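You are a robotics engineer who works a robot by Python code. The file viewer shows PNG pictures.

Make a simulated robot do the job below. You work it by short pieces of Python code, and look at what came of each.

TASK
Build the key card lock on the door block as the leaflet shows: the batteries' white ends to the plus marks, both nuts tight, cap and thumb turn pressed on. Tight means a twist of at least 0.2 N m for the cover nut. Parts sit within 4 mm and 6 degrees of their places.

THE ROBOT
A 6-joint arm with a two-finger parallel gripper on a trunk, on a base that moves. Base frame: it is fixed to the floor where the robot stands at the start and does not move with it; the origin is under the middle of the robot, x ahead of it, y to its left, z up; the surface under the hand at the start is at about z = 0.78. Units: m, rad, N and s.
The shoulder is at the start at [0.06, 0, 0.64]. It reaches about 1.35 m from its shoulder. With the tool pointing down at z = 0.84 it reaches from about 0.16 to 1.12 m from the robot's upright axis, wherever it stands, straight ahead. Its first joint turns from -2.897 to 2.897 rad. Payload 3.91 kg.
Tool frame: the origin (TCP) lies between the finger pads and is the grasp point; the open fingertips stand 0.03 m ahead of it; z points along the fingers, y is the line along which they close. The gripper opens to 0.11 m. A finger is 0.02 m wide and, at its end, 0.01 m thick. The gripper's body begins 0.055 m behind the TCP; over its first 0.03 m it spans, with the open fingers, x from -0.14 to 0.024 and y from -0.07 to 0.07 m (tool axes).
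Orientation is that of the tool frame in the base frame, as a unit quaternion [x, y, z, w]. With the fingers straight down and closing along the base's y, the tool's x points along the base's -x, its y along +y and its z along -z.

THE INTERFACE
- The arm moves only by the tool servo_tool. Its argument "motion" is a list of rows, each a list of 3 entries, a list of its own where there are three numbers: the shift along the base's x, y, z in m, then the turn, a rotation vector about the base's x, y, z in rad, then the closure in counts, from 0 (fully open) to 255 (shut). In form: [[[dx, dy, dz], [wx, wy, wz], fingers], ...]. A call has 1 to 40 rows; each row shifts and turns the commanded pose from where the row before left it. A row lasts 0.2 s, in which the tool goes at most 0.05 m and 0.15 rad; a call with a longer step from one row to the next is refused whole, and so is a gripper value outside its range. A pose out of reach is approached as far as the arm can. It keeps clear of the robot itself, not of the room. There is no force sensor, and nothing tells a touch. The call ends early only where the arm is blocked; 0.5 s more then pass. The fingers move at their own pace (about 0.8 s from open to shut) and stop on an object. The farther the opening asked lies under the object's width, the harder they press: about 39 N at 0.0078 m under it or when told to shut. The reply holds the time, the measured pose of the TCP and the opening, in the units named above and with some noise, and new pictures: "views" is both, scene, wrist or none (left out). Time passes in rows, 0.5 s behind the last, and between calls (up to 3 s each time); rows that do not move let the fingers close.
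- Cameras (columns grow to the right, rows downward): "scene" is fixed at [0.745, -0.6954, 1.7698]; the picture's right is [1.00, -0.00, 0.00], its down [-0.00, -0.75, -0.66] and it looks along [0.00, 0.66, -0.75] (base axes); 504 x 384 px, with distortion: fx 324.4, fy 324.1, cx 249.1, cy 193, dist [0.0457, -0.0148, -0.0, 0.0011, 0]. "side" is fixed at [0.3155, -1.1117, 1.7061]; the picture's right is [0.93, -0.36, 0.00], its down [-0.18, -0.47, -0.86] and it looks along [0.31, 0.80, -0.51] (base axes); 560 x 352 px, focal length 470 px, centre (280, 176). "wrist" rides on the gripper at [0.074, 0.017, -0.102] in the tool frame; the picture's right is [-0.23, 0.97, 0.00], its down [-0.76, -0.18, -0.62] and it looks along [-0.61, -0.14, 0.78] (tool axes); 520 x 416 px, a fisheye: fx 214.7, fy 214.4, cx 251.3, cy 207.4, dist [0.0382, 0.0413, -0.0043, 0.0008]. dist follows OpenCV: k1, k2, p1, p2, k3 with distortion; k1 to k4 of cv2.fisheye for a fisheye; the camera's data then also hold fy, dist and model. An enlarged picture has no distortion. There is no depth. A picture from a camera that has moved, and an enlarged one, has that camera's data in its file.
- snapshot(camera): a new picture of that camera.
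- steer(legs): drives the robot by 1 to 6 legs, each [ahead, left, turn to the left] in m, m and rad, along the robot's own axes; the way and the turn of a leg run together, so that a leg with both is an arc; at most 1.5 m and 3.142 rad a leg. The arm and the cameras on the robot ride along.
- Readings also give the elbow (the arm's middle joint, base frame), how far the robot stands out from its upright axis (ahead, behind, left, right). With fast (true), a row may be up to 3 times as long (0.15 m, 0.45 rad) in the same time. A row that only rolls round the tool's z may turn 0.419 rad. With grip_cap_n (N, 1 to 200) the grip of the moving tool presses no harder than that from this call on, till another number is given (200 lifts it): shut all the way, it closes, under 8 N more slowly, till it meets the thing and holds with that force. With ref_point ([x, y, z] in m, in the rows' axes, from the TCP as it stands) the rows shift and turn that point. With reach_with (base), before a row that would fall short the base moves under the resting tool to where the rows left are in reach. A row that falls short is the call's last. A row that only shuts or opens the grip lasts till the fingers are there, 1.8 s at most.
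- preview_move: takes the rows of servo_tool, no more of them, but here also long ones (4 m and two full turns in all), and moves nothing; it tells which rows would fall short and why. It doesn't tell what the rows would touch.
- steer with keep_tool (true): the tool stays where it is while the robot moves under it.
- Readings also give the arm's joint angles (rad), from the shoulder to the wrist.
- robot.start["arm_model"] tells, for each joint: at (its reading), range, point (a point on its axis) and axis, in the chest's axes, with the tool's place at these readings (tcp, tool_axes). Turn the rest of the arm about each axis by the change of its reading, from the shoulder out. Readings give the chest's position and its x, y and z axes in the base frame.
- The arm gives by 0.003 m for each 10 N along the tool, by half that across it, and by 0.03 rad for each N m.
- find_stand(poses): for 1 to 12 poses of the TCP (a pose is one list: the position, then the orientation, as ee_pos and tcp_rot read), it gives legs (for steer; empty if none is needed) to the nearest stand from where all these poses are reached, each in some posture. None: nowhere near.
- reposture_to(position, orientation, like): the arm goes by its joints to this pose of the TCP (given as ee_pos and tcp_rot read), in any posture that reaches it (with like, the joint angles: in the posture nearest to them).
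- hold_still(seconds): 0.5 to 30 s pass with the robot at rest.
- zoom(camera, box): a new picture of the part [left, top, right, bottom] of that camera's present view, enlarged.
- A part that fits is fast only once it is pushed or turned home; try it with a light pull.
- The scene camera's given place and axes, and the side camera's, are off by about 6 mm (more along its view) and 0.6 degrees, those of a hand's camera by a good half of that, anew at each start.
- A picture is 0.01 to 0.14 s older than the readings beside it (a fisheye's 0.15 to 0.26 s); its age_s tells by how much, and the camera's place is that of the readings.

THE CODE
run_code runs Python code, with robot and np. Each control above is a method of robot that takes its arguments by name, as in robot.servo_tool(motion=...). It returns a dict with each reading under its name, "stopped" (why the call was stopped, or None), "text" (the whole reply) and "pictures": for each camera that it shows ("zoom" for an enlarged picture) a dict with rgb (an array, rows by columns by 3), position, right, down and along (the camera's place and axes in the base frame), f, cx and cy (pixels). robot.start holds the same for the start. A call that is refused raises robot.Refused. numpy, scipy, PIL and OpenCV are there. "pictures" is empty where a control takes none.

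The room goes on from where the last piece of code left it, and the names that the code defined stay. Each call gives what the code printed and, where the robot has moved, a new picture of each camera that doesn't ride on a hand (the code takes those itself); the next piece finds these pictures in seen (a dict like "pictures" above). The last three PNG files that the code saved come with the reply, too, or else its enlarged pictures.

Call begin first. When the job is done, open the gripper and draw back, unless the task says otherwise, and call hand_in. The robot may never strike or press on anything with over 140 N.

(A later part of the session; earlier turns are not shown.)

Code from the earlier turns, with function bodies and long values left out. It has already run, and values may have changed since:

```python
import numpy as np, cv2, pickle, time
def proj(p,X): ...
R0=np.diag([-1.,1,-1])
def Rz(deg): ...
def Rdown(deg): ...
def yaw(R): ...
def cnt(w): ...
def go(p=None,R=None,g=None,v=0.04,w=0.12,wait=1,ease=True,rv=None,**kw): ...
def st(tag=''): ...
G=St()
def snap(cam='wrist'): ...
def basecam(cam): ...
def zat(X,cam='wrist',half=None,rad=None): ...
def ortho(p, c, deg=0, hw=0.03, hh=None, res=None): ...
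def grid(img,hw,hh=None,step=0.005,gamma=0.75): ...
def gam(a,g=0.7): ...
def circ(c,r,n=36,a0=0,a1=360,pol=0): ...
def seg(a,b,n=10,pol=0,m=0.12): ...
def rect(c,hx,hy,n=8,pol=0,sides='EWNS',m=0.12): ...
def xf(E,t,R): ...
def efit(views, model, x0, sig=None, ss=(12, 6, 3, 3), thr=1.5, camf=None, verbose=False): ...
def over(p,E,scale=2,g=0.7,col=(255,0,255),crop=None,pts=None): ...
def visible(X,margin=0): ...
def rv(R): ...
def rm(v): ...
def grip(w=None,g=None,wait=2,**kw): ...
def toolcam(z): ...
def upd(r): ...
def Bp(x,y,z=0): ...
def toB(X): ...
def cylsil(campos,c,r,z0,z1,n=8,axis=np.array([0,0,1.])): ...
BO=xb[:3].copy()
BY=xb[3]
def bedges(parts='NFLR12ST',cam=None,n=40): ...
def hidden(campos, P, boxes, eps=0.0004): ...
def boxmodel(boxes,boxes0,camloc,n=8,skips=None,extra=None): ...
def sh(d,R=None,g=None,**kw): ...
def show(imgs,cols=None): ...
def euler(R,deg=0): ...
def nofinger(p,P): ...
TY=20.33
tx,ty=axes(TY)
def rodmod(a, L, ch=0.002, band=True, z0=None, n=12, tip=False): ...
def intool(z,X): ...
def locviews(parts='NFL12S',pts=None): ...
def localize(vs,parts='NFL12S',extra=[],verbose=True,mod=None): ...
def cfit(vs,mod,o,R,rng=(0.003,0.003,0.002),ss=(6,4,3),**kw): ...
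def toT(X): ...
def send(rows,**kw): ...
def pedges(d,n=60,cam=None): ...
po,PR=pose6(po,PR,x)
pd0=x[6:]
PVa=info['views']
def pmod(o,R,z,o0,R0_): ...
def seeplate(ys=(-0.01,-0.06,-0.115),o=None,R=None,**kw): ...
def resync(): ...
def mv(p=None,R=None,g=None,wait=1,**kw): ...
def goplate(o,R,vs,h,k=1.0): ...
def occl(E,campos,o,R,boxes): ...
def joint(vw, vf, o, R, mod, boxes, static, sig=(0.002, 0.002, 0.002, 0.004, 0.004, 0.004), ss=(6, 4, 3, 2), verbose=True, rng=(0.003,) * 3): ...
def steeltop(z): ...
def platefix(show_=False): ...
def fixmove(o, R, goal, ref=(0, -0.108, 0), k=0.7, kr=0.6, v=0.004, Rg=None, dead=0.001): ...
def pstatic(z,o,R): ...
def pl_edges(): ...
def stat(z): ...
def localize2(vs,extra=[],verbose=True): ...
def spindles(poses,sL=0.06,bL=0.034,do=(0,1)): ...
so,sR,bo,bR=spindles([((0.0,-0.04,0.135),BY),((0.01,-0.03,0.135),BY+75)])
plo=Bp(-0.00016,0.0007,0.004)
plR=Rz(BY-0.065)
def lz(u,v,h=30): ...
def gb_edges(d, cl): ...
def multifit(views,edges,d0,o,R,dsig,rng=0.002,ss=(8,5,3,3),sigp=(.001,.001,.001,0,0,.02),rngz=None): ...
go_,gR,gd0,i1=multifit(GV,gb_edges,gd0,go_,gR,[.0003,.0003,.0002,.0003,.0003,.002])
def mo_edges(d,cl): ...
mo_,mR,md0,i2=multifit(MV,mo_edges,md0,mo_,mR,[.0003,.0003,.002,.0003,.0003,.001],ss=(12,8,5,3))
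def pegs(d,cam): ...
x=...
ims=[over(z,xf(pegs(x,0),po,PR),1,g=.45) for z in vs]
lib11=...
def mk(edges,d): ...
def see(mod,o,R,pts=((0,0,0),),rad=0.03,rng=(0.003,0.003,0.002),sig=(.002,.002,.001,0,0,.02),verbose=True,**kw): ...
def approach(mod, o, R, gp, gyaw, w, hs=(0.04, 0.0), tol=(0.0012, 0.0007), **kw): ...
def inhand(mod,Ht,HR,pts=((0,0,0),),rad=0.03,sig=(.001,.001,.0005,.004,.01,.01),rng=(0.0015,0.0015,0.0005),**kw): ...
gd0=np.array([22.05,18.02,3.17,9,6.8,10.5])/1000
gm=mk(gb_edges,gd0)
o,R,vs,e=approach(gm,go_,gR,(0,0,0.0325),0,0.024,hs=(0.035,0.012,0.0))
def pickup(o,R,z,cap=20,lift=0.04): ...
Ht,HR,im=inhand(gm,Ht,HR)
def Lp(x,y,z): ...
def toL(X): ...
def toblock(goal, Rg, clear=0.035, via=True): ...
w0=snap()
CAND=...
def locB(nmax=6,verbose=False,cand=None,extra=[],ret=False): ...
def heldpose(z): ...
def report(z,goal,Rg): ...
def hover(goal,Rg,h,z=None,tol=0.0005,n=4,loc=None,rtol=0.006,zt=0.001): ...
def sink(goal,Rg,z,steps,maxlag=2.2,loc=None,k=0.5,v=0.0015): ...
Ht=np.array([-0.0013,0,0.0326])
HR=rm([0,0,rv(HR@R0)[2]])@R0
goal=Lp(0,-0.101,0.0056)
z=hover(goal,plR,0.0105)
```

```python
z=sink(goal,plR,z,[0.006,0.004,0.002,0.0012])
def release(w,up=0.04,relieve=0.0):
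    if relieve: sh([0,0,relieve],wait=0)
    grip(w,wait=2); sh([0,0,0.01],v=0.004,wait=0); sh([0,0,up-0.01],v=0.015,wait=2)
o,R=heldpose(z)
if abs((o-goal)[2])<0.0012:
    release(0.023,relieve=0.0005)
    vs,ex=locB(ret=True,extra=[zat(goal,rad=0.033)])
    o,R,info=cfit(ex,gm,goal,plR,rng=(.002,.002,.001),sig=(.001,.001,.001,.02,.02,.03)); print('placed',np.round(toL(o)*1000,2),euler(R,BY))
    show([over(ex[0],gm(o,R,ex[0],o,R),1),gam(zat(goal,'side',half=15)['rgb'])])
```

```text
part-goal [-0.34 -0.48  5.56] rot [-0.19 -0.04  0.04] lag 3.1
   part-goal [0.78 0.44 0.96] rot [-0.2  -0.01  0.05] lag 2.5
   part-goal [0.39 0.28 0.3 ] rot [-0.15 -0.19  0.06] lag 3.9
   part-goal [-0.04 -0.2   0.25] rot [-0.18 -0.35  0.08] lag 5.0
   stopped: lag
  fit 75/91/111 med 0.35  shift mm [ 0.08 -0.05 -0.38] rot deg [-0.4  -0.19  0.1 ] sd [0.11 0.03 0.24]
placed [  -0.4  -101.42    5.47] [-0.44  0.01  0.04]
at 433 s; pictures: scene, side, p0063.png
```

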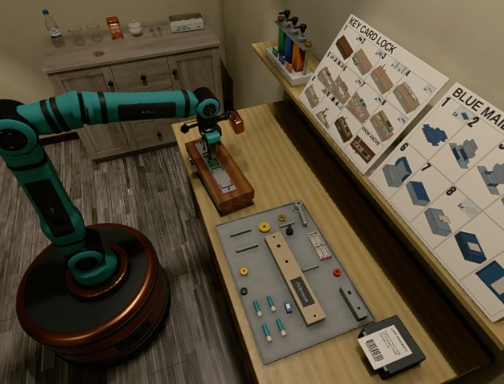

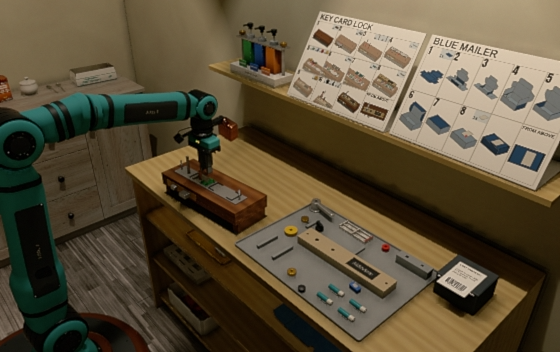

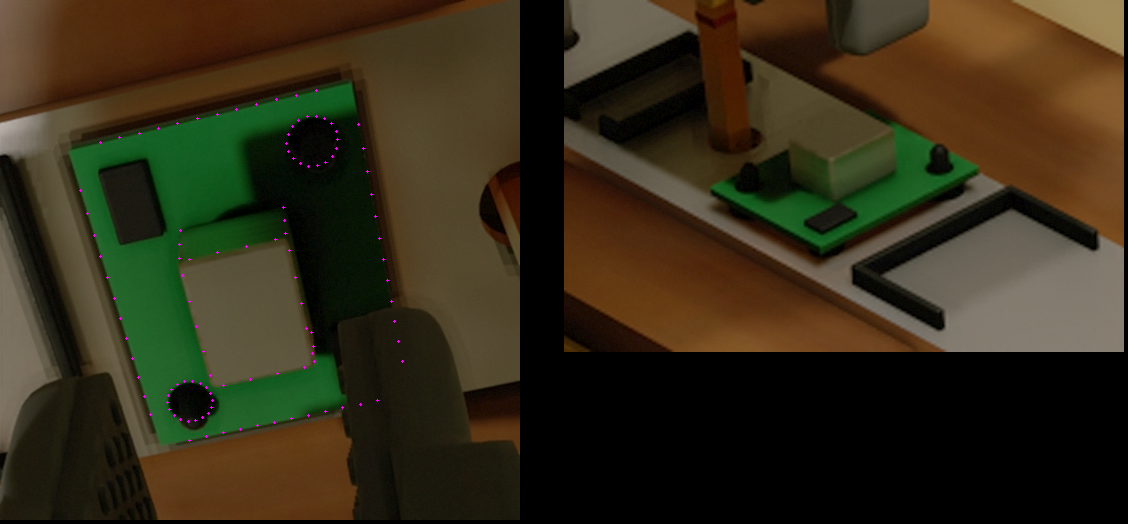

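```python
def totray(X,psi,w,h=0.10):
    resync(); G.tR=G.cR.copy(); zs=BO[2]+0.072+0.03+0.04
    mv([G.pos[0],G.pos[1],max(zs,G.pos[2])],v=0.04)
    a=yaw(G.cR); mid=(G.pos+np.array(X))/2; mid[2]=zs
    if toT(mid)[0]>0.1: mid=mid-(toT(mid)[0]-0.1)*tx
    mv(mid,(a+psi)/2,w=0.14,g=cnt(w))
    p=np.array([X[0],X[1],zs-0.02]); over_=max(0,toT(p)[0]-0.12)
    mv(p-over_*tx,psi,w=0.14); mv(np.array(X)+[0,0,h],psi)
md0=np.array([15.9,7.95,16,6.85,4.8,1.4])/1000; mm=mk(mo_edges,md0); mR=Rz(TY+84)
totray(mo_,TY-6,0.042)
o,R,vs,e=approach(mm,mo_,mR,(0,0,0.020),-90,0.042,hs=(0.035,0.0),rad=0.025)
im0=over(vs[0],mm(o,R,vs[0],o,R),1)
if abs(e[1])<0.0015 and abs(e[2])<0.0015:
    Ht,HR=pickup(o,R,vs[0]); Ht[1]=0; H0=(Ht.copy(),HR.copy())
    Ht,HR,im=inhand(mm,Ht,HR,rad=0.022,sig=(.001,.0005,.0003,.002,.002,.01)); show([im0]+im)
```

```text
fit 44/76/83 med 0.69  shift mm [-0.19  0.16  1.22] rot deg [ 0.    0.   -0.22] sd [0.1  0.02 0.23]
   grasp err (tool axes) [ -0.02   3.86 -32.95] yaw 0.03
  fit 38/52/73 med 0.35  shift mm [-0.53 -0.17  0.73] rot deg [ 0.    0.   -0.01] sd [0.14 0.03 0.22]
   grasp err (tool axes) [-1.69 -2.55 -0.11] yaw -0.0
  fit 30/61/73 med 1.03  shift mm [-0.98  0.08  1.54] rot deg [ 0.    0.   -0.53] sd [0.14 0.03 0.25]
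   grasp err (tool axes) [-0.35 -1.27 -0.31] yaw 0.51
  fit 30/62/73 med 1.20  shift mm [-0.94  0.07  1.67] rot deg [ 0.    0.   -1.09] sd [0.14 0.03 0.24]
   grasp err (tool axes) [ 0.33 -0.28 -0.53] yaw 1.57
gripped w 0.0312
lifted w 0.0312
  fit 15/37/73 med 1.38  shift mm [ 0.05 -0.05 -0.02] rot deg [-0.01 -0.01  0.13] sd [0.15 0.05 0.26]
   in hand [-0.22 -0.05 20.76] turned [-0.01 -0.01  0.13]
at 450 s; pictures: scene, side, p0064.png
```

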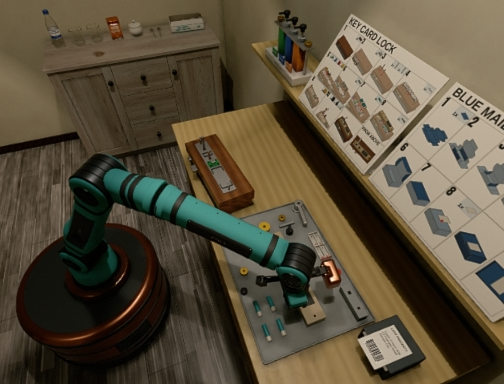

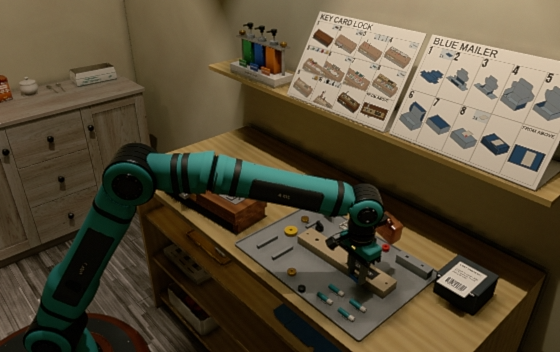

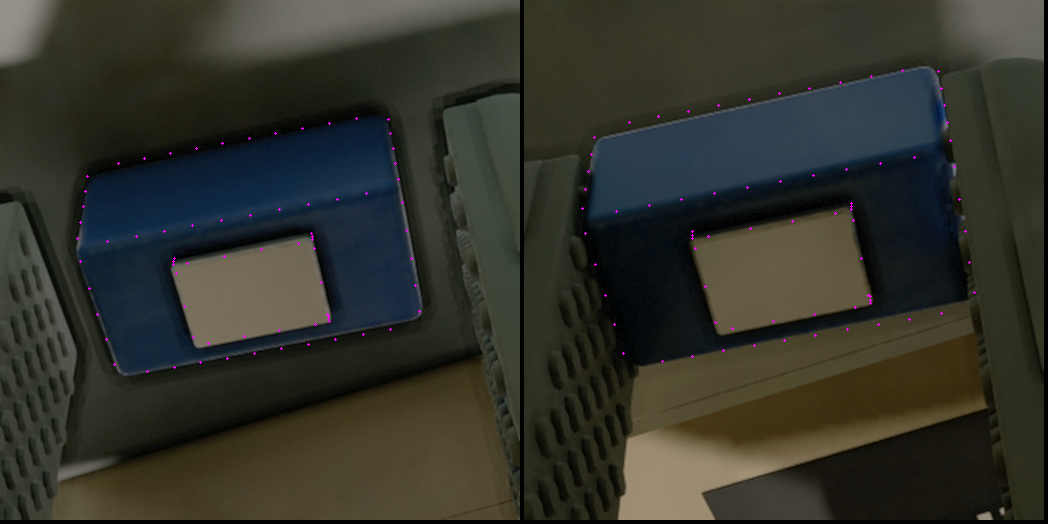

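```python
def mo_edges2(d,cl):
    hx,hy,h,lx,ly,lh=d; s=0.0003
    return boxmodel([([-hx+s,-hy+s,-h+s],[hx-s,hy-s,-s]),([-lx,-ly,0],[lx,ly,lh])],[([-.016,-.008,-.016],[.016,.008,0]),([-.007,-.005,0],[.007,.005,.001])],cl,14,[(),('z',)])
md0=np.array([16,8,16,6.85,4.85,0.9])/1000; mm=mk(mo_edges2,md0)
HR=Rdown(-90).T; Ht=np.array([Ht[0],0,Ht[2]])
goal=Lp(0,-0.0369,0.016)
toblock(goal,plR,clear=0.02)
def heldfit(mod,z_extra=((0,0,0),),rad=0.024,fhalf=14,sig=(.001,.001,.001,.003,.003,.003),rng=(0.002,0.002,0.002),cams=('scene','side'),**kw):
    b=basecam('wrist'); o,R=heldpose(b)
    ex=[zat(o+R@np.array(q,float),rad=rad) for q in z_extra]
    vs,ex=locB(ret=True,extra=ex,verbose=True); z=vs[0]; o,R=heldpose(z)
    V=ex+[zat(o,c,half=fhalf) for c in cams]
    o,R,info=cfit(V,mod,o,R,rng=rng,sig=sig,**kw); H=intool(z,o); print('   in hand',np.round(H*1000,2),np.round(np.degrees(rv(z['tRe'].T@R@HR.T)),2))
    return z,H,z['tRe'].T@R,[over(v,mod(o,R,v,o,R),1) for v in V]
z,H,HR1,im=heldfit(mm); show(im)
```

```text
loc 173/190 med 0.24 corr [ 0.86  0.33  1.03  0.87 -0.81 -0.42] tool in B [ -0.22 -35.12  61.63] [ -0.05  -0.1  -89.93]
  fit 50/92/239 med 0.88  shift mm [-0.1  -0.09 -0.16] rot deg [-0.07 -0.    0.05] sd [0.03 0.04 0.07]
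   in hand [-0.03 -0.01 20.17] [ 0.03 -0.06 -0.05]
at 461 s; pictures: scene, side, p0065.png
```

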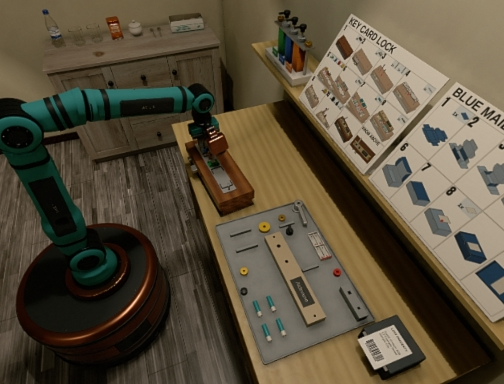

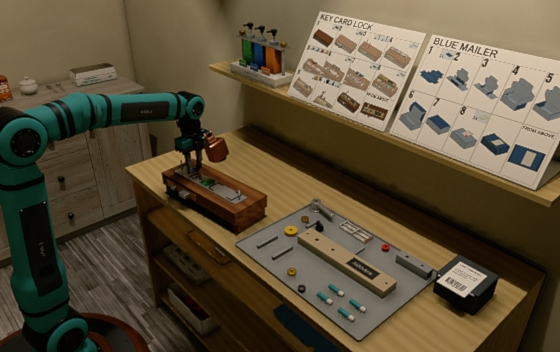

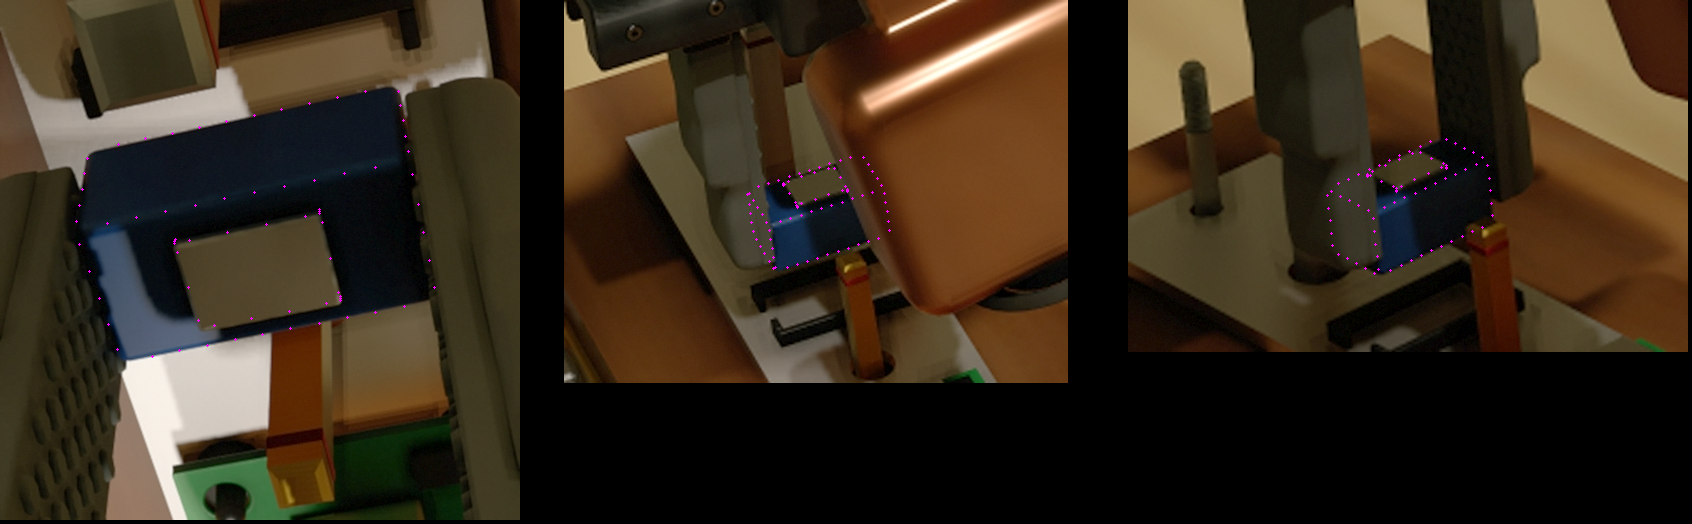

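```python
Ht=H*[1,0,1]
z=hover(goal,plR,0.007,z=z,tol=0.0004)
z=sink(goal,plR,z,[0.003,0.003,0.0015,0.001])
o,R=heldpose(z)
if abs((o-goal)[2])<0.0012:
    release(0.042,relieve=0.0005)
    vs,ex=locB(ret=True,extra=[zat(goal,rad=0.028)]); V=ex+[zat(goal,'side',half=14)]
    o,R,info=cfit(V,mm,goal,plR,rng=(.002,.002,.002),sig=(.001,.001,.001,.02,.02,.03)); print('placed',np.round(toL(o)*1000,2),euler(R,BY))
    show([over(v,mm(o,R,v,o,R),1) for v in V])
```

```text
part-goal [-0.    1.01 21.46] rot [-0.1  -0.03  0.13] lag 2.9
   part-goal [0.94 0.04 6.91] rot [-0.09 -0.13  0.11] lag 2.8
   part-goal [0.9  0.02 6.71] rot [-0.08 -0.12  0.1 ] lag 2.5
   part-goal [0.9  0.02 6.72] rot [-0.08 -0.12  0.11] lag 2.4
   part-goal [-0.1   0.46  7.39] rot [-0.12 -0.04  0.15] lag 2.9
   part-goal [-0.6   0.2   4.16] rot [-0.1  -0.08  0.11] lag 2.6
   part-goal [-0.69  0.46  1.3 ] rot [-0.16  0.05  0.1 ] lag 2.8
   part-goal [-0.85  0.41  0.72] rot [-0.11 -0.06  0.13] lag 3.7
   part-goal [-0.94  0.43  0.23] rot [-0.05 -0.11  0.12] lag 4.2
  fit 70/109/156 med 0.64  shift mm [0.04 0.17 0.38] rot deg [ 0.1   0.33 -0.04] sd [0.03 0.04 0.06]
placed [ -0.78 -36.32  15.88] [ 0.24  0.25 -0.11]
at 473 s; pictures: scene, side, p0066.png
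```

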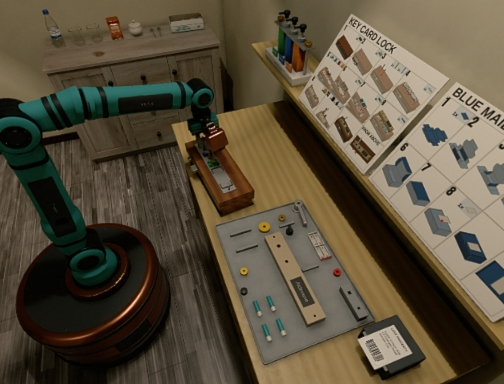

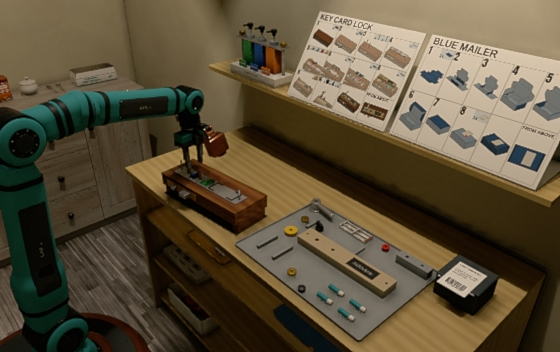

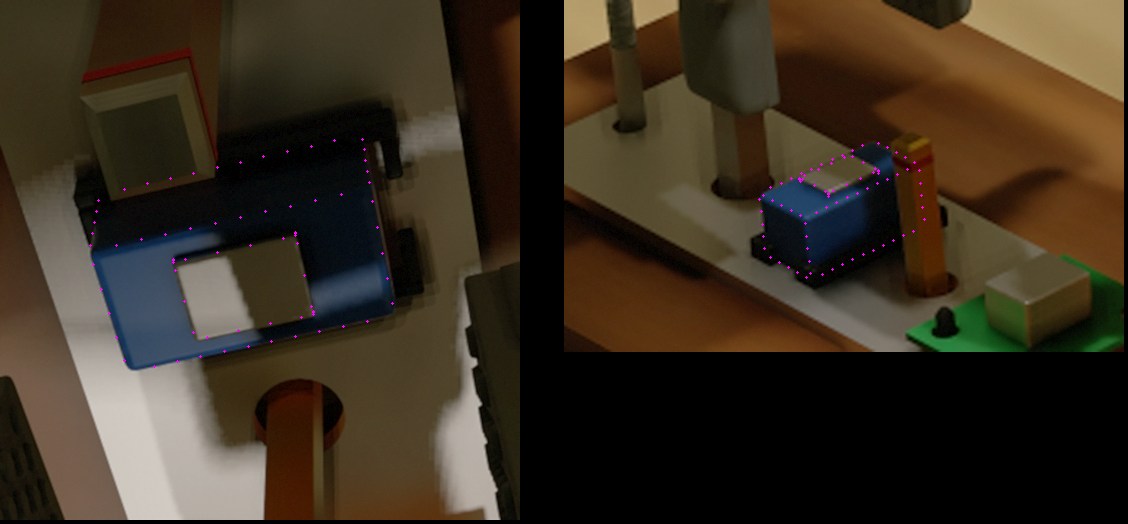

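```python
RC=np.array([1.0205,-0.182,0.798])
totray(RC-0.03*tx-0.05*ty,TY-100,0.04,h=0.09); upd(robot.hold_still(seconds=0.5))
RV=[zat(RC,rad=0.022)]
mv(RC+[0,0,0.06],TY-100,wait=2); RV.append(zat(RC,rad=0.022))
RV+=[zat(RC,c,half=10) for c in('scene','side')]
show([grid(ortho(RV[0],RC,TY,0.02)[0],0.02)[::2,::2]]+[gam(z['rgb']) for z in RV],3)
```

```text
at 484 s; pictures: scene, side, p0067.png
```

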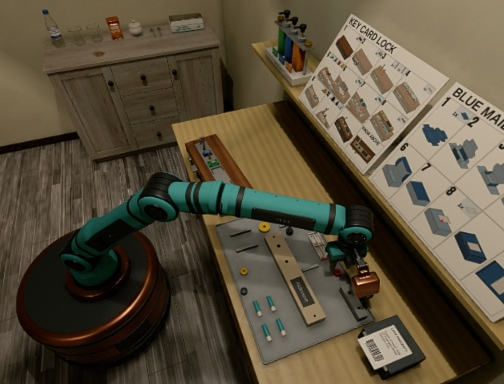

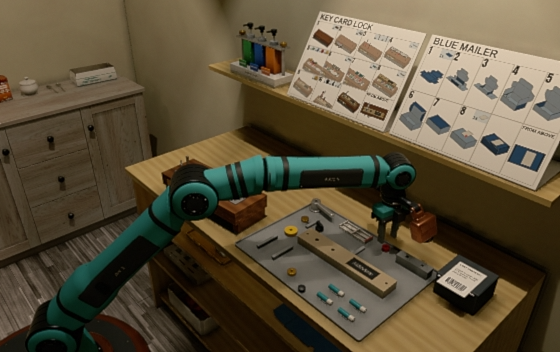

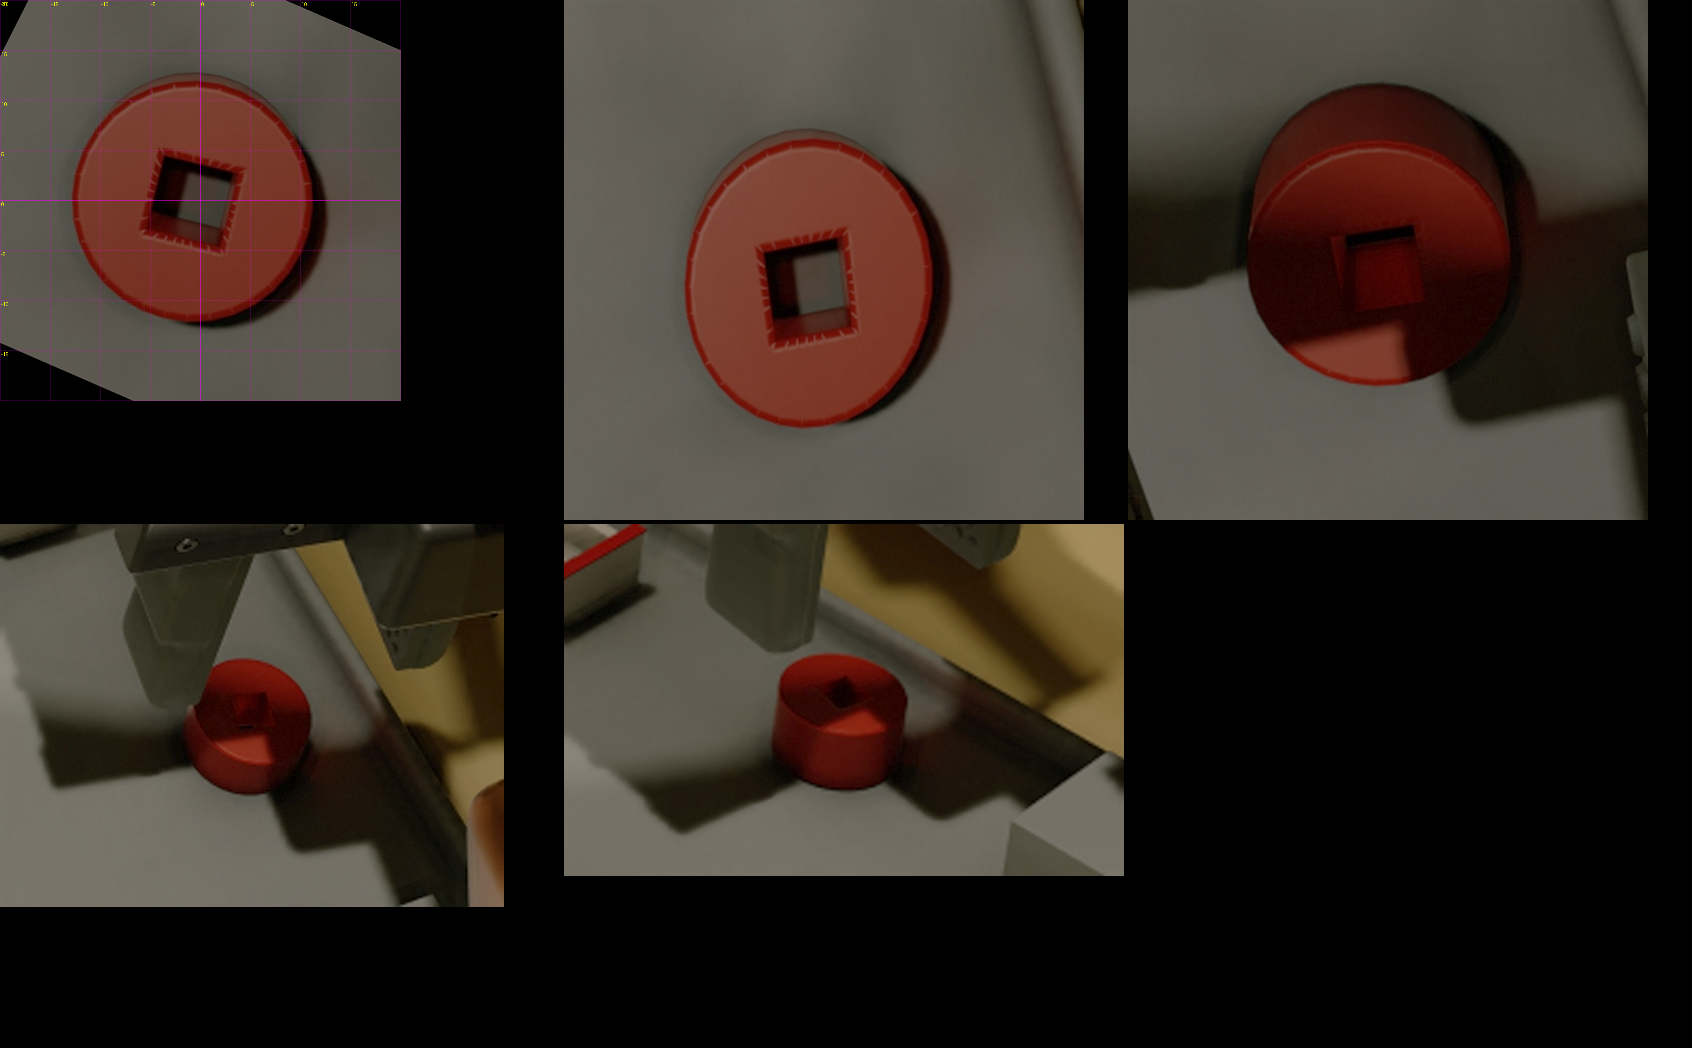

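```python
def nearmask(cl,c,r,n,z,pol=0):
    az=np.degrees(np.arctan2(cl[1]-c[1],cl[0]-c[0])); return circ([c[0],c[1],z],r,n,az-75,az+75,pol)
def cam_edges(d,cl):
    r,h,a=d[:3]; az=np.degrees(np.arctan2(cl[1],cl[0]))
    E=[circ([0,0,-0.0003],r-0.0001,36),rect([0,0,-0.0004],a,a,6,m=0.15)]
    if np.hypot(cl[0],cl[1])/cl[2]>0.25: E+=[circ([0,0,-h+0.0003],r-0.0001,16,az-70,az+70),cylsil(cl,[0,0,0],r,-h+0.001,-0.001,5)]
    return np.vstack(E)
rd0=np.array([12,14,3.75])/1000
ro,rR,rd,im=multifit(RV[:2],cam_edges,rd0,RC-0.0008*tx+[0,0,-0.001],Rz(TY-14),[.0003,.002,.0003],sigp=(.001,.001,.001,0,0,.05)); 
rmod=mk(cam_edges,rd)
o,R,vs,e=approach(rmod,ro,rR,(0,0,0.0185),-90,0.036,hs=(0.03,0.0),rad=0.02,sig=(.002,.002,.001,0,0,.01))
show(im+[over(vs[0],rmod(o,R,vs[0],o,R),0.85)]); print(euler(R,TY))
```

```text
t [-0. -0. -1.]
  t [-0.75 -0.25 -1.  ]
fit inl 128/139/146 med 0.26 px
[ 1.0198 -0.1822  0.797 ] [  0.     0.   -13.89] [12.14 14.8   3.82] [0.07 0.15 0.03]
  fit 76/83/86 med 0.31  shift mm [-0.08 -0.3  -0.45] rot deg [ 0.   0.  -0.1] sd [0.02 0.09 0.18]
   grasp err (tool axes) [  2.26  -0.05 -28.43] yaw 0.05
  fit 77/84/86 med 0.51  shift mm [0.06 0.17 0.26] rot deg [0.   0.   0.09] sd [0.02 0.08 0.15]
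   grasp err (tool axes) [ 0.52 -0.69 -6.22] yaw -0.04
  fit 77/85/86 med 0.41  shift mm [-0.01 -0.08 -0.14] rot deg [0.   0.   0.01] sd [0.02 0.08 0.15]
   grasp err (tool axes) [ 0.55 -0.43 -6.1 ] yaw -0.05
  fit 76/83/86 med 0.31  shift mm [-0.05 -0.24 -0.39] rot deg [0.   0.   0.02] sd [0.02 0.08 0.14]
   grasp err (tool axes) [ 0.58 -0.16 -6.15] yaw -0.01
  fit 76/84/86 med 0.49  shift mm [0.04 0.04 0.12] rot deg [0.   0.   0.08] sd [0.02 0.08 0.14]
   grasp err (tool axes) [ 0.52 -0.03 -5.99] yaw -0.08
[  0.     0.   -13.79]
at 489 s; pictures: scene, side, p0068.png
```

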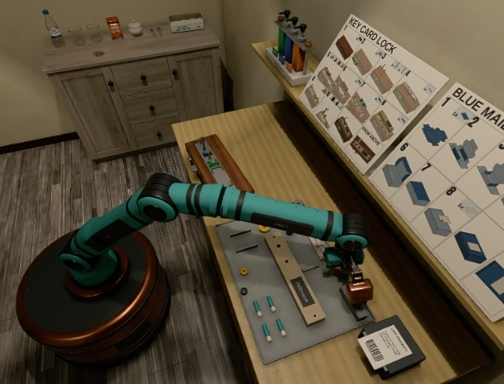

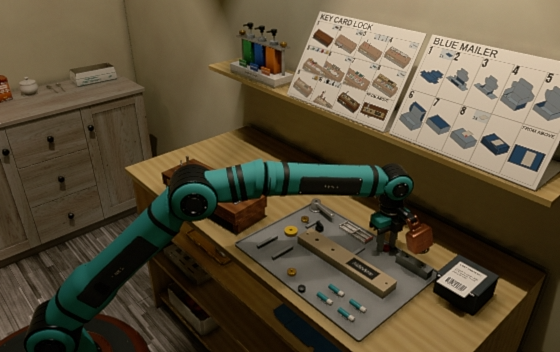

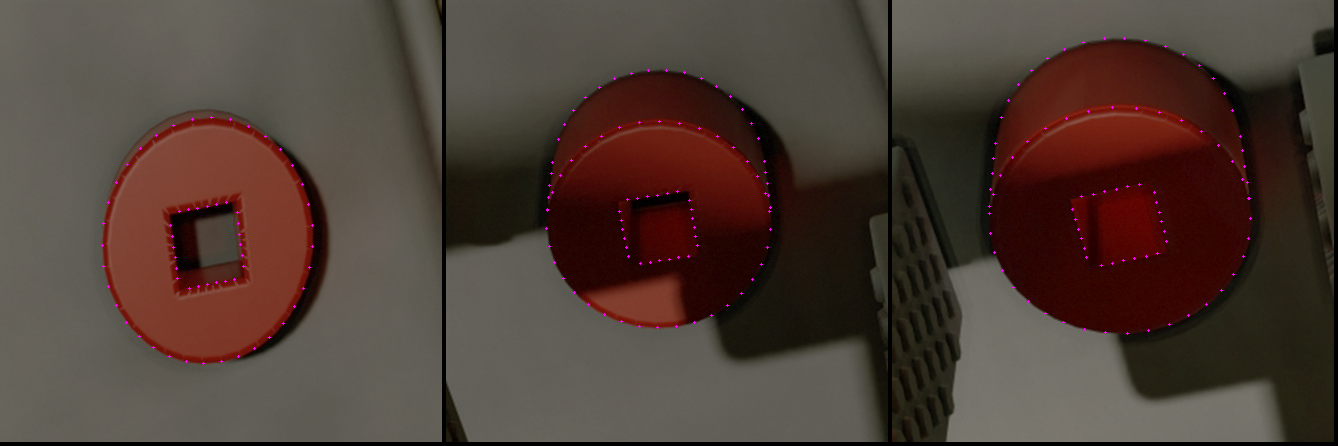

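```python
st('before'); lag=(G.pos-G.cp)[2]
sh([0,0,max(lag-0.002,0)+0.003],v=0.006,wait=2); st('after'); resync()
vs=[zat(ro+0.02*tx,half=40),zat(ro+0.015*tx,'scene',half=12),zat(ro+0.015*tx,'side',half=12)]
show([gam(z['rgb'],.55) for z in vs])
```

```text
before pos [ 1.0207 -0.1824  0.8223] err mm [-0.4  2.5 25.7] yaw -83.51 roterr mrad [ 16. -50.   1.] w 0.0351 q7 1.27
after pos [ 1.0214 -0.185   0.8235] err mm [ 0.3 -0.1  0.2] yaw -83.51 roterr mrad [ 2. -3.  1.] w 0.0361 q7 1.27
at 490 s; pictures: scene, side, p0069.png
```

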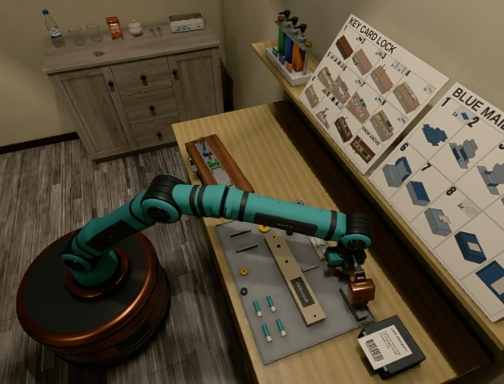

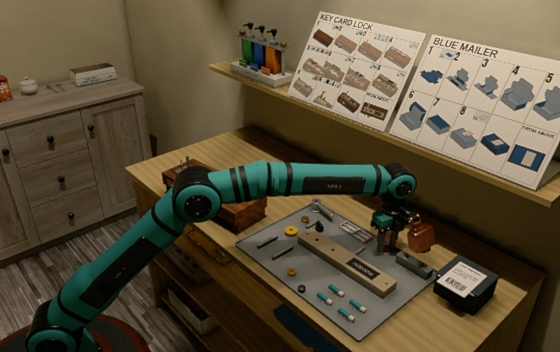

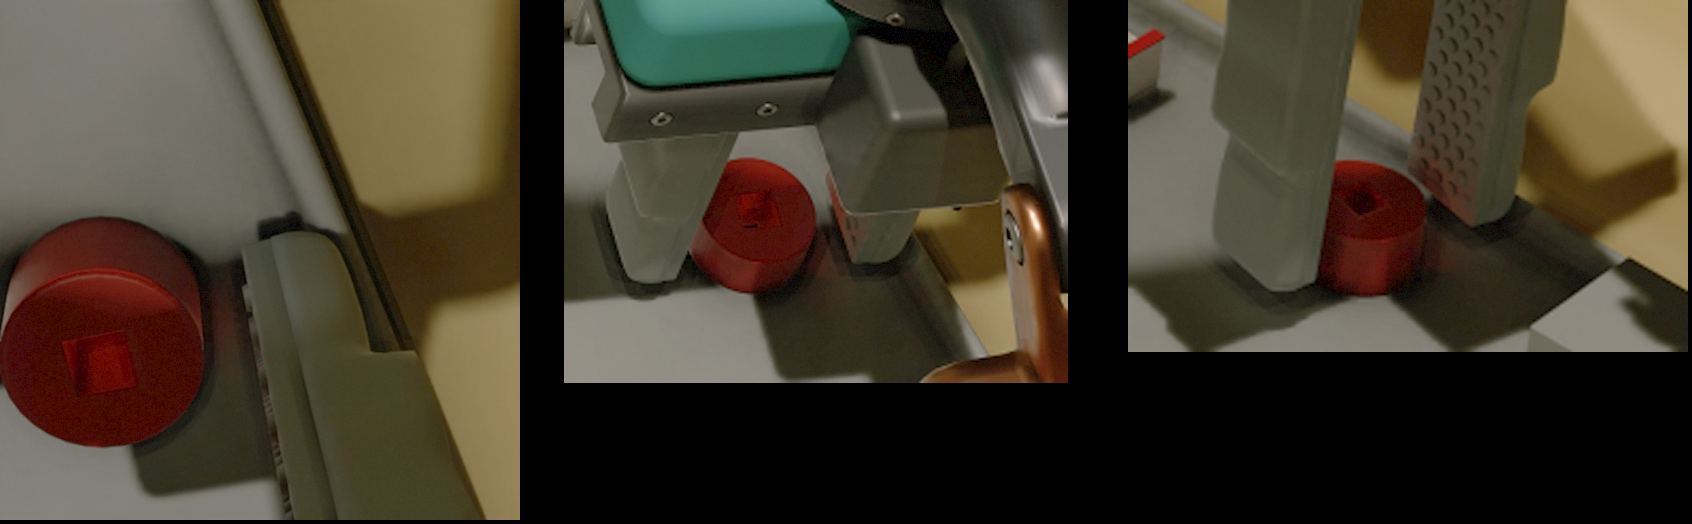

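```python
print('tilt',euler(G.R@R0,yaw(G.R)))
G.maxlag=0.0075
_send2=send if 'maxlag' not in send.__code__.co_names else _send2
def send(rows,**kw):
    l0=(G.pos-G.cp)[2]; down=sum(np.array(a)[2] for a,b,c in rows)<-1e-5
    r=_send2(rows,**kw); lag=(G.pos-G.cp)[2]
    if down and lag>G.maxlag:
        print('LAG %.1f mm: backing off'%(lag*1000)); d=lag-0.002
        _send2([(np.array([0,0,d/2]),np.zeros(3),G.g)]*2+[(np.zeros(3),np.zeros(3),G.g)]); raise RuntimeError('blocked going down')
    return r
sh([0,0,0.06],v=0.015); resync(); G.tR=G.cR.copy()
mv(ro+[0,0,0.085],TY-13.9-135,w=0.14); mv(ro+[0,0,0.07],TY-13.9-180,w=0.14); st()
o,R,vs,e=approach(rmod,ro,Rz(TY-13.9-90),(0,0,0.0185),-90,0.034,hs=(0.03,0.01,0.0),rad=0.02,sig=(.002,.002,.001,0,0,.01))
show([over(vs[0],rmod(o,R,vs[0],o,R),0.85)]); print(euler(R,TY))
```

```text
tilt [-1.97 -0.38  0.  ]
Traceback (most recent call last):
  File "code95", line 12, in <module>
    sh([0,0,0.06],v=0.015); resync(); G.tR=G.cR.copy()
    ~~^^^^^^^^^^^^^^^^^^^^
  File "code95", line 7, in send
    r=_send2(rows,**kw); lag=(G.pos-G.cp)[2]
  File "code62", line 15, in send
    if first: guard(p,R)
              ~~~~~^^^^^
  File "code62", line 7, in guard
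    if ((xt>XSH-0.012)&(top>1.075)).any(): raise RuntimeError('shelf guard at %s'%p)
                                           ^^^^^^^^^^^^^^^^^^^^^^^^^^^^^^^^^^^^^^^^^
RuntimeError: shelf guard at [ 1.0214 -0.185   0.8372]
at 490 s; pictures: none, as the robot has not moved
```

```python
go(G.cp+[0,0,0.008],Rdown(yaw(G.cR)),v=0.004,w=0.012); st()
sh([0,0,0.05],v=0.015); resync(); G.tR=G.cR.copy()
mv(ro+[0,0,0.085],TY-13.9-135,w=0.14); mv(ro+[0,0,0.07],TY-13.9-180,w=0.14); st()
o,R,vs,e=approach(rmod,ro,Rz(TY-13.9-90),(0,0,0.0185),-90,0.034,hs=(0.03,0.01,0.0),rad=0.02,sig=(.002,.002,.001,0,0,.01))
show([over(vs[0],rmod(o,R,vs[0],o,R),0.85)]); print(euler(R,TY))
```

```text
pos [ 1.0208 -0.1853  0.8312] err mm [-0.6 -0.3  1.7] yaw -83.51 roterr mrad [-3.  3.  1.] w 0.0361 q7 1.27
 pos [ 1.0193 -0.1837  0.8679] err mm [-0.5 -1.5  2.9] yaw -173.58 roterr mrad [ 2.  4. -0.] w 0.0361 q7 2.84
mv: off by [ 0.5 -3.2  2.4] - resync
  fit 70/73/86 med 0.32  shift mm [0.02 0.03 0.12] rot deg [ 0.    0.   -0.03] sd [0.1  0.02 0.19]
   grasp err (tool axes) [  1.23  -1.13 -28.81] yaw 0.03
  fit 78/85/86 med 0.36  shift mm [-0.22  0.11 -0.49] rot deg [ 0.    0.   -0.12] sd [0.08 0.02 0.15]
   grasp err (tool axes) [-1.36 -1.39 -8.72] yaw 0.11
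  fit 78/85/86 med 0.42  shift mm [ 0.17 -0.08  0.34] rot deg [ 0.    0.   -0.07] sd [0.08 0.02 0.14]
   grasp err (tool axes) [-0.54 -1.22  0.29] yaw 0.16
  fit 79/85/86 med 0.36  shift mm [-0.1   0.08 -0.17] rot deg [0.   0.   0.02] sd [0.08 0.02 0.14]
   grasp err (tool axes) [-0.39 -1.2   0.03] yaw 0.2
  fit 80/85/86 med 0.39  shift mm [-0.06  0.11 -0.13] rot deg [0. 0. 0.] sd [0.08 0.02 0.14]
   grasp err (tool axes) [ 0.33 -0.32 -0.18] yaw 0.2
[  -0.    -0.  -104.1]
at 503 s; pictures: scene, side, p0070.png
```

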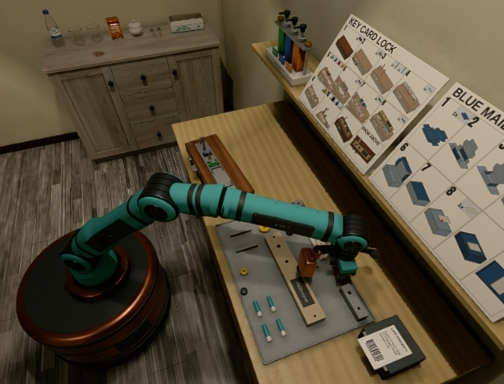

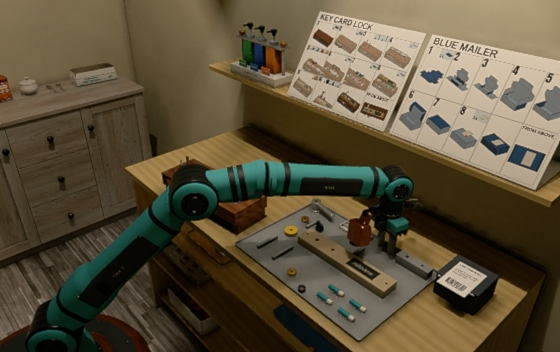

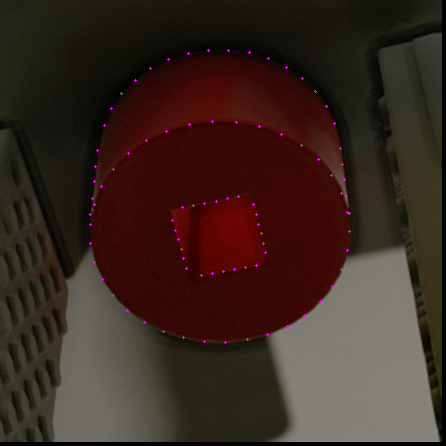

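```python
Ht,HR=pickup(o,R,vs[0],cap=12); Ht[1]=0
Ht,HR,im=inhand(rmod,Ht,HR,rad=0.02,sig=(.001,.0005,.0005,.002,.01,.02))
sh(-0.13*tx+[0,0,0.04]); resync(); G.tR=G.cR.copy(); mv(G.pos+[0,0,0.1],-110,w=0.14)
goal=Bp(-0.0023,-0.0634,0.042+0.0145)
toblock(goal,Rz(BY),clear=0.022)
z,H,HR1,im2=heldfit(rmod,rad=0.02,sig=(.001,.001,.001,.003,.01,.02))
def brass(extra_views=True,L=0.034):
    vs,ex=locB(ret=True,extra=[zat(Bp(0,-0.064,0.025),half=28)]); V=ex+[zat(Bp(0,-0.064,0.025),c,half=14) for c in('scene','side')]
    mod=rodmod(0.003,L,n=14); o,R,info=cfit(V,mod,bo,bR,rng=(0.004,0.004,0.0005),sig=(.002,.002,.0005,.03,.03,.05),ss=(10,6,4,3))
    print('brass top',np.round(toB(o)*1000,2),'rot',euler(R,BY)); return o,R,[over(v,mod(o,R,v,o,R),1) for v in V]
bo,bR,im3=brass()
show(im2+im3,3)
```

```text
gripped w 0.023
lifted w 0.023
  fit 45/49/86 med 0.22  shift mm [-0.14 -0.06  0.11] rot deg [ 0.04 -0.71 -0.04] sd [0.1  0.04 0.17]
   in hand [-0.77 -0.31 19.03] turned [ 0.04 -0.71 -0.04]
  loc 106/177 med 0.34 corr [-0.08  0.34  1.16 -0.5   0.69 -1.74] tool in B [ -1.07 -62.44  98.8 ] [ -0.24  -0.24 -90.  ]
  fit 43/75/258 med 0.82  shift mm [-0.03  0.06  0.12] rot deg [0.2  0.43 0.21] sd [0.04 0.04 0.06]
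   in hand [ 0.29 -0.09 17.16] [ 0.29  0.37 -0.21]
  fit 116/129/174 med 0.28  shift mm [-0.12  0.62 -0.39] rot deg [-1.38 -0.2   0.08] sd [0.04 0.07 0.1 ]
brass top [ -1.62 -62.23  41.13] rot [-1.44 -1.18  0.3 ]
at 520 s; pictures: scene, side, p0071.png
```

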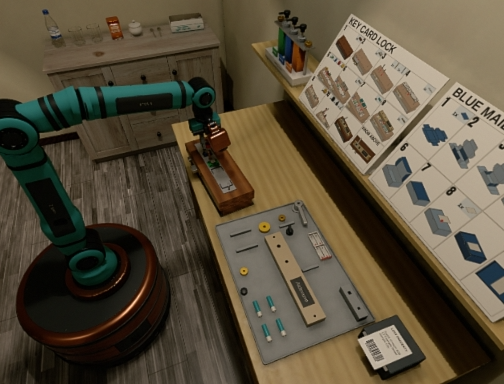

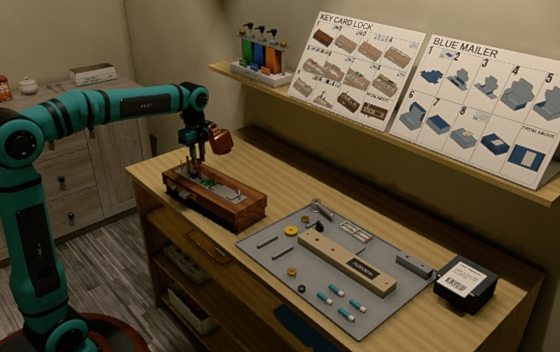

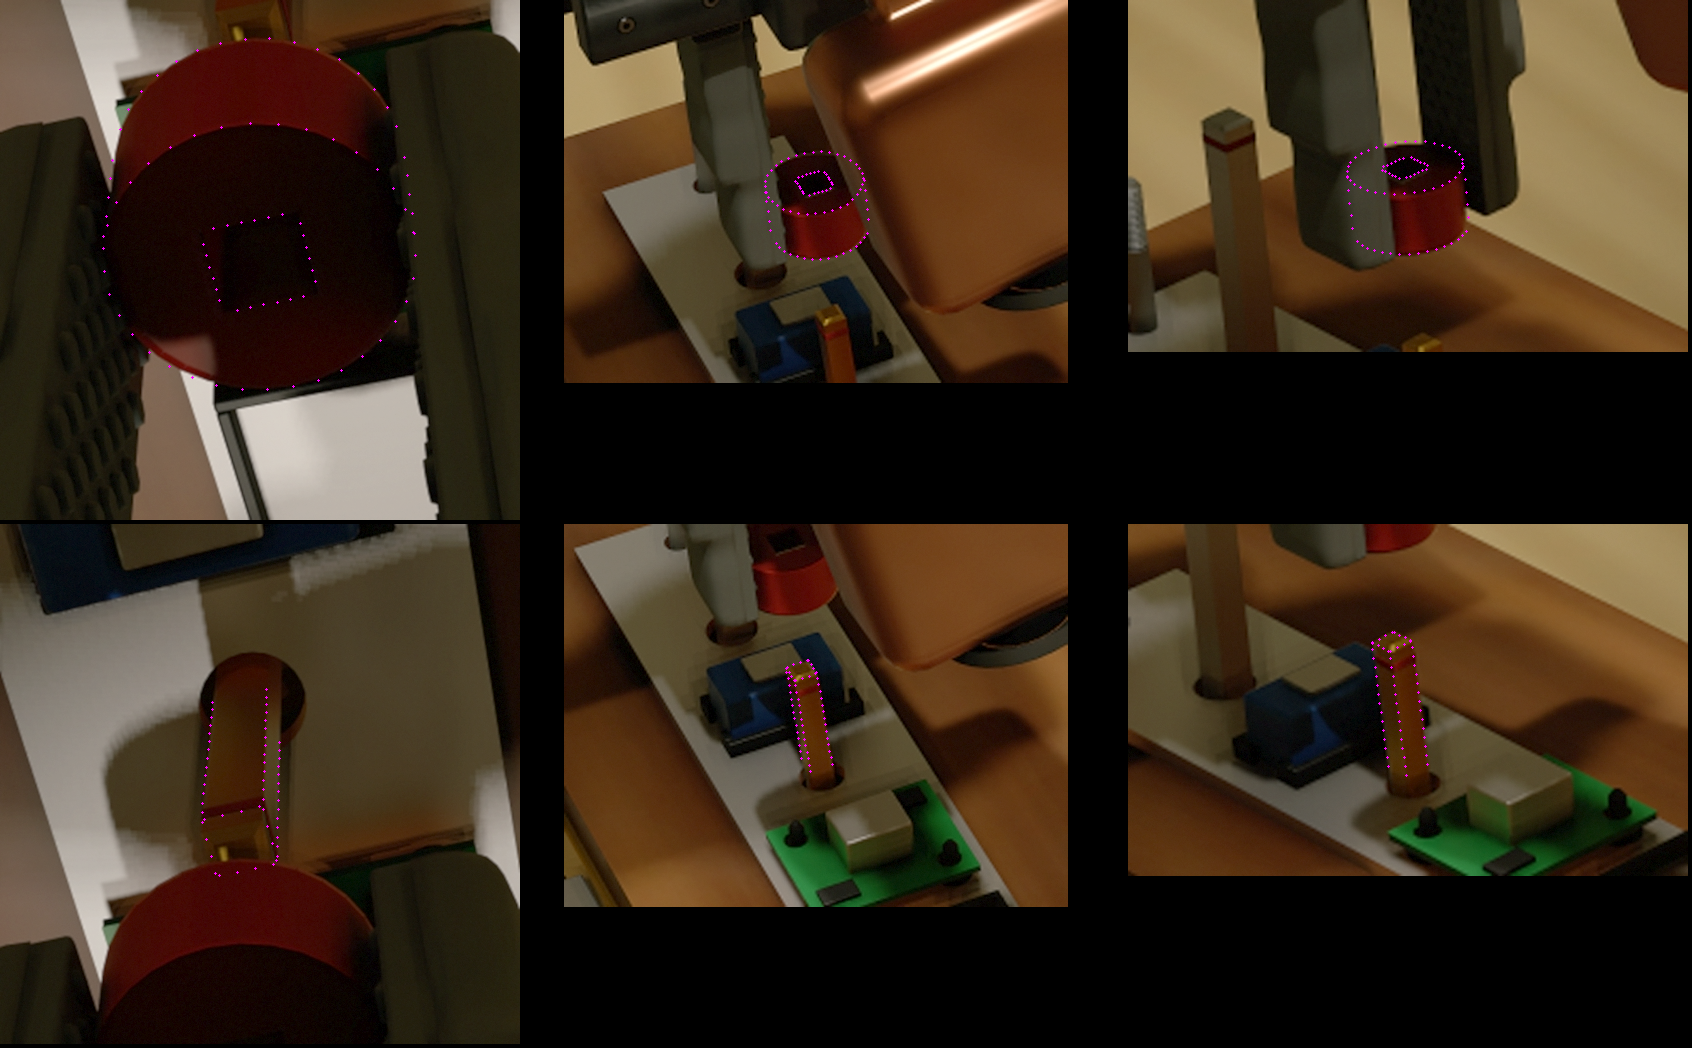

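```python
mot_o=Lp(-0.00078,-0.03632,0.0159); mot_R=Rz(BY-0.11)
cas_o=Bp(0.00025,-0.032+0.00065,-0.0146)
EXTRA={'bighole':lambda z:xf(circ([0,0,0],0.0069,36,pol=1),plo,plR),'brasshole':lambda z:xf(circ([0,-0.064,0],0.0059,30,pol=1),plo,plR),
       'label':lambda z:xf(rect([0,0,0.0009],0.00685,0.00485,8),mot_o,mot_R),
       'bolt':lambda z:xf(np.vstack([seg([-0.083,-0.0476,-0.0024],[-0.064,-0.0476,-0.0024],12),seg([-0.083,-0.0164,-0.0024],[-0.064,-0.0164,-0.0024],12)])[:12],cas_o,BY)}
SB=[([-0.0045,-0.004,0],[0.0045,0.0052,0.072]),([-0.006,-0.067,0],[0.003,-0.060,0.042]),([-0.017,-0.0445,0],[0.0155,-0.0275,0.0195]),([-0.0225,-0.119,0.008],[0.022,-0.082,0.0096])]
G.heldbox=None
def stat(z):
    E=np.vstack([bedges('NFLRST',z['position'],200),xf(pedges(pd0,150)[92:],plo,plR)]+[f(z) for f in EXTRA.values()])
    E=E[~hidden(toB(z['position']),toB(E[:,:3]),SB,eps=0.0)]
    if G.heldbox is not None and z['cam']=='wrist':
        o,R=heldpose(z); E=occl(E,z['position'],o,R,G.heldbox)
    return E
C90=[((0,0,0.004),26),((0,-0.0365,0.02),24),((0,-0.064,0.004),24),((0,0.045,0.004),30),((-0.065,-0.07,-0.005),32),((0.085,-0.03,0),30),((-0.05,0.02,0),30),((0.026,-0.15,0.004),30)]
def loc90(verbose=False,**kw): return locB(cand=C90,verbose=verbose,**kw)
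G.heldbox=[([-0.012,-0.012,-0.015],[0.012,0.012,0])]
vs,ex=loc90(True,ret=True,extra=[zat(heldpose(basecam('wrist'))[0],rad=0.02),zat(Bp(0,-0.064,0.025),half=28)])
show([over(v,stat(v),0.85) for v in vs],3)
z=vs[0]; o,R=heldpose(z); V=[ex[0]]+[zat(o,c,half=14) for c in('scene','side')]
o,R,info=cfit(V,rmod,o,R,rng=(.002,)*3,sig=(.001,.001,.001,.003,.01,.02)); print('in hand',intool(z,o)*1000)
V=[ex[1]]+[zat(Bp(0,-0.064,0.025),c,half=14) for c in('scene','side')]; mod=rodmod(0.003,0.034,n=14)
o2,R2,info=cfit(V,mod,bo,bR,rng=(0.003,0.003,0.001),sig=(.002,.002,.001,.03,.03,.05),ss=(10,6,4,3)); print('brass top',np.round(toB(o2)*1000,2),'rot',euler(R2,BY))
```

```text
loc 210/319 med 0.40 corr [ 0.05  0.38  1.49 -1.21  1.21 -2.39] tool in B [ -0.94 -62.47  99.13] [ -0.3   -0.22 -90.03]
  fit 45/71/258 med 0.74  shift mm [ 0.01 -0.06 -0.16] rot deg [0.24 0.49 0.01] sd [0.04 0.04 0.06]
in hand [ 0.1641 -0.1088 17.4357]
  fit 112/132/174 med 0.44  shift mm [ 0.01 -0.09 -0.09] rot deg [-1.11 -0.13 -0.23] sd [0.04 0.06 0.09]
brass top [ -1.31 -61.65  40.53] rot [-2.49 -0.79  0.09]
at 520 s; pictures: p0072.png
```

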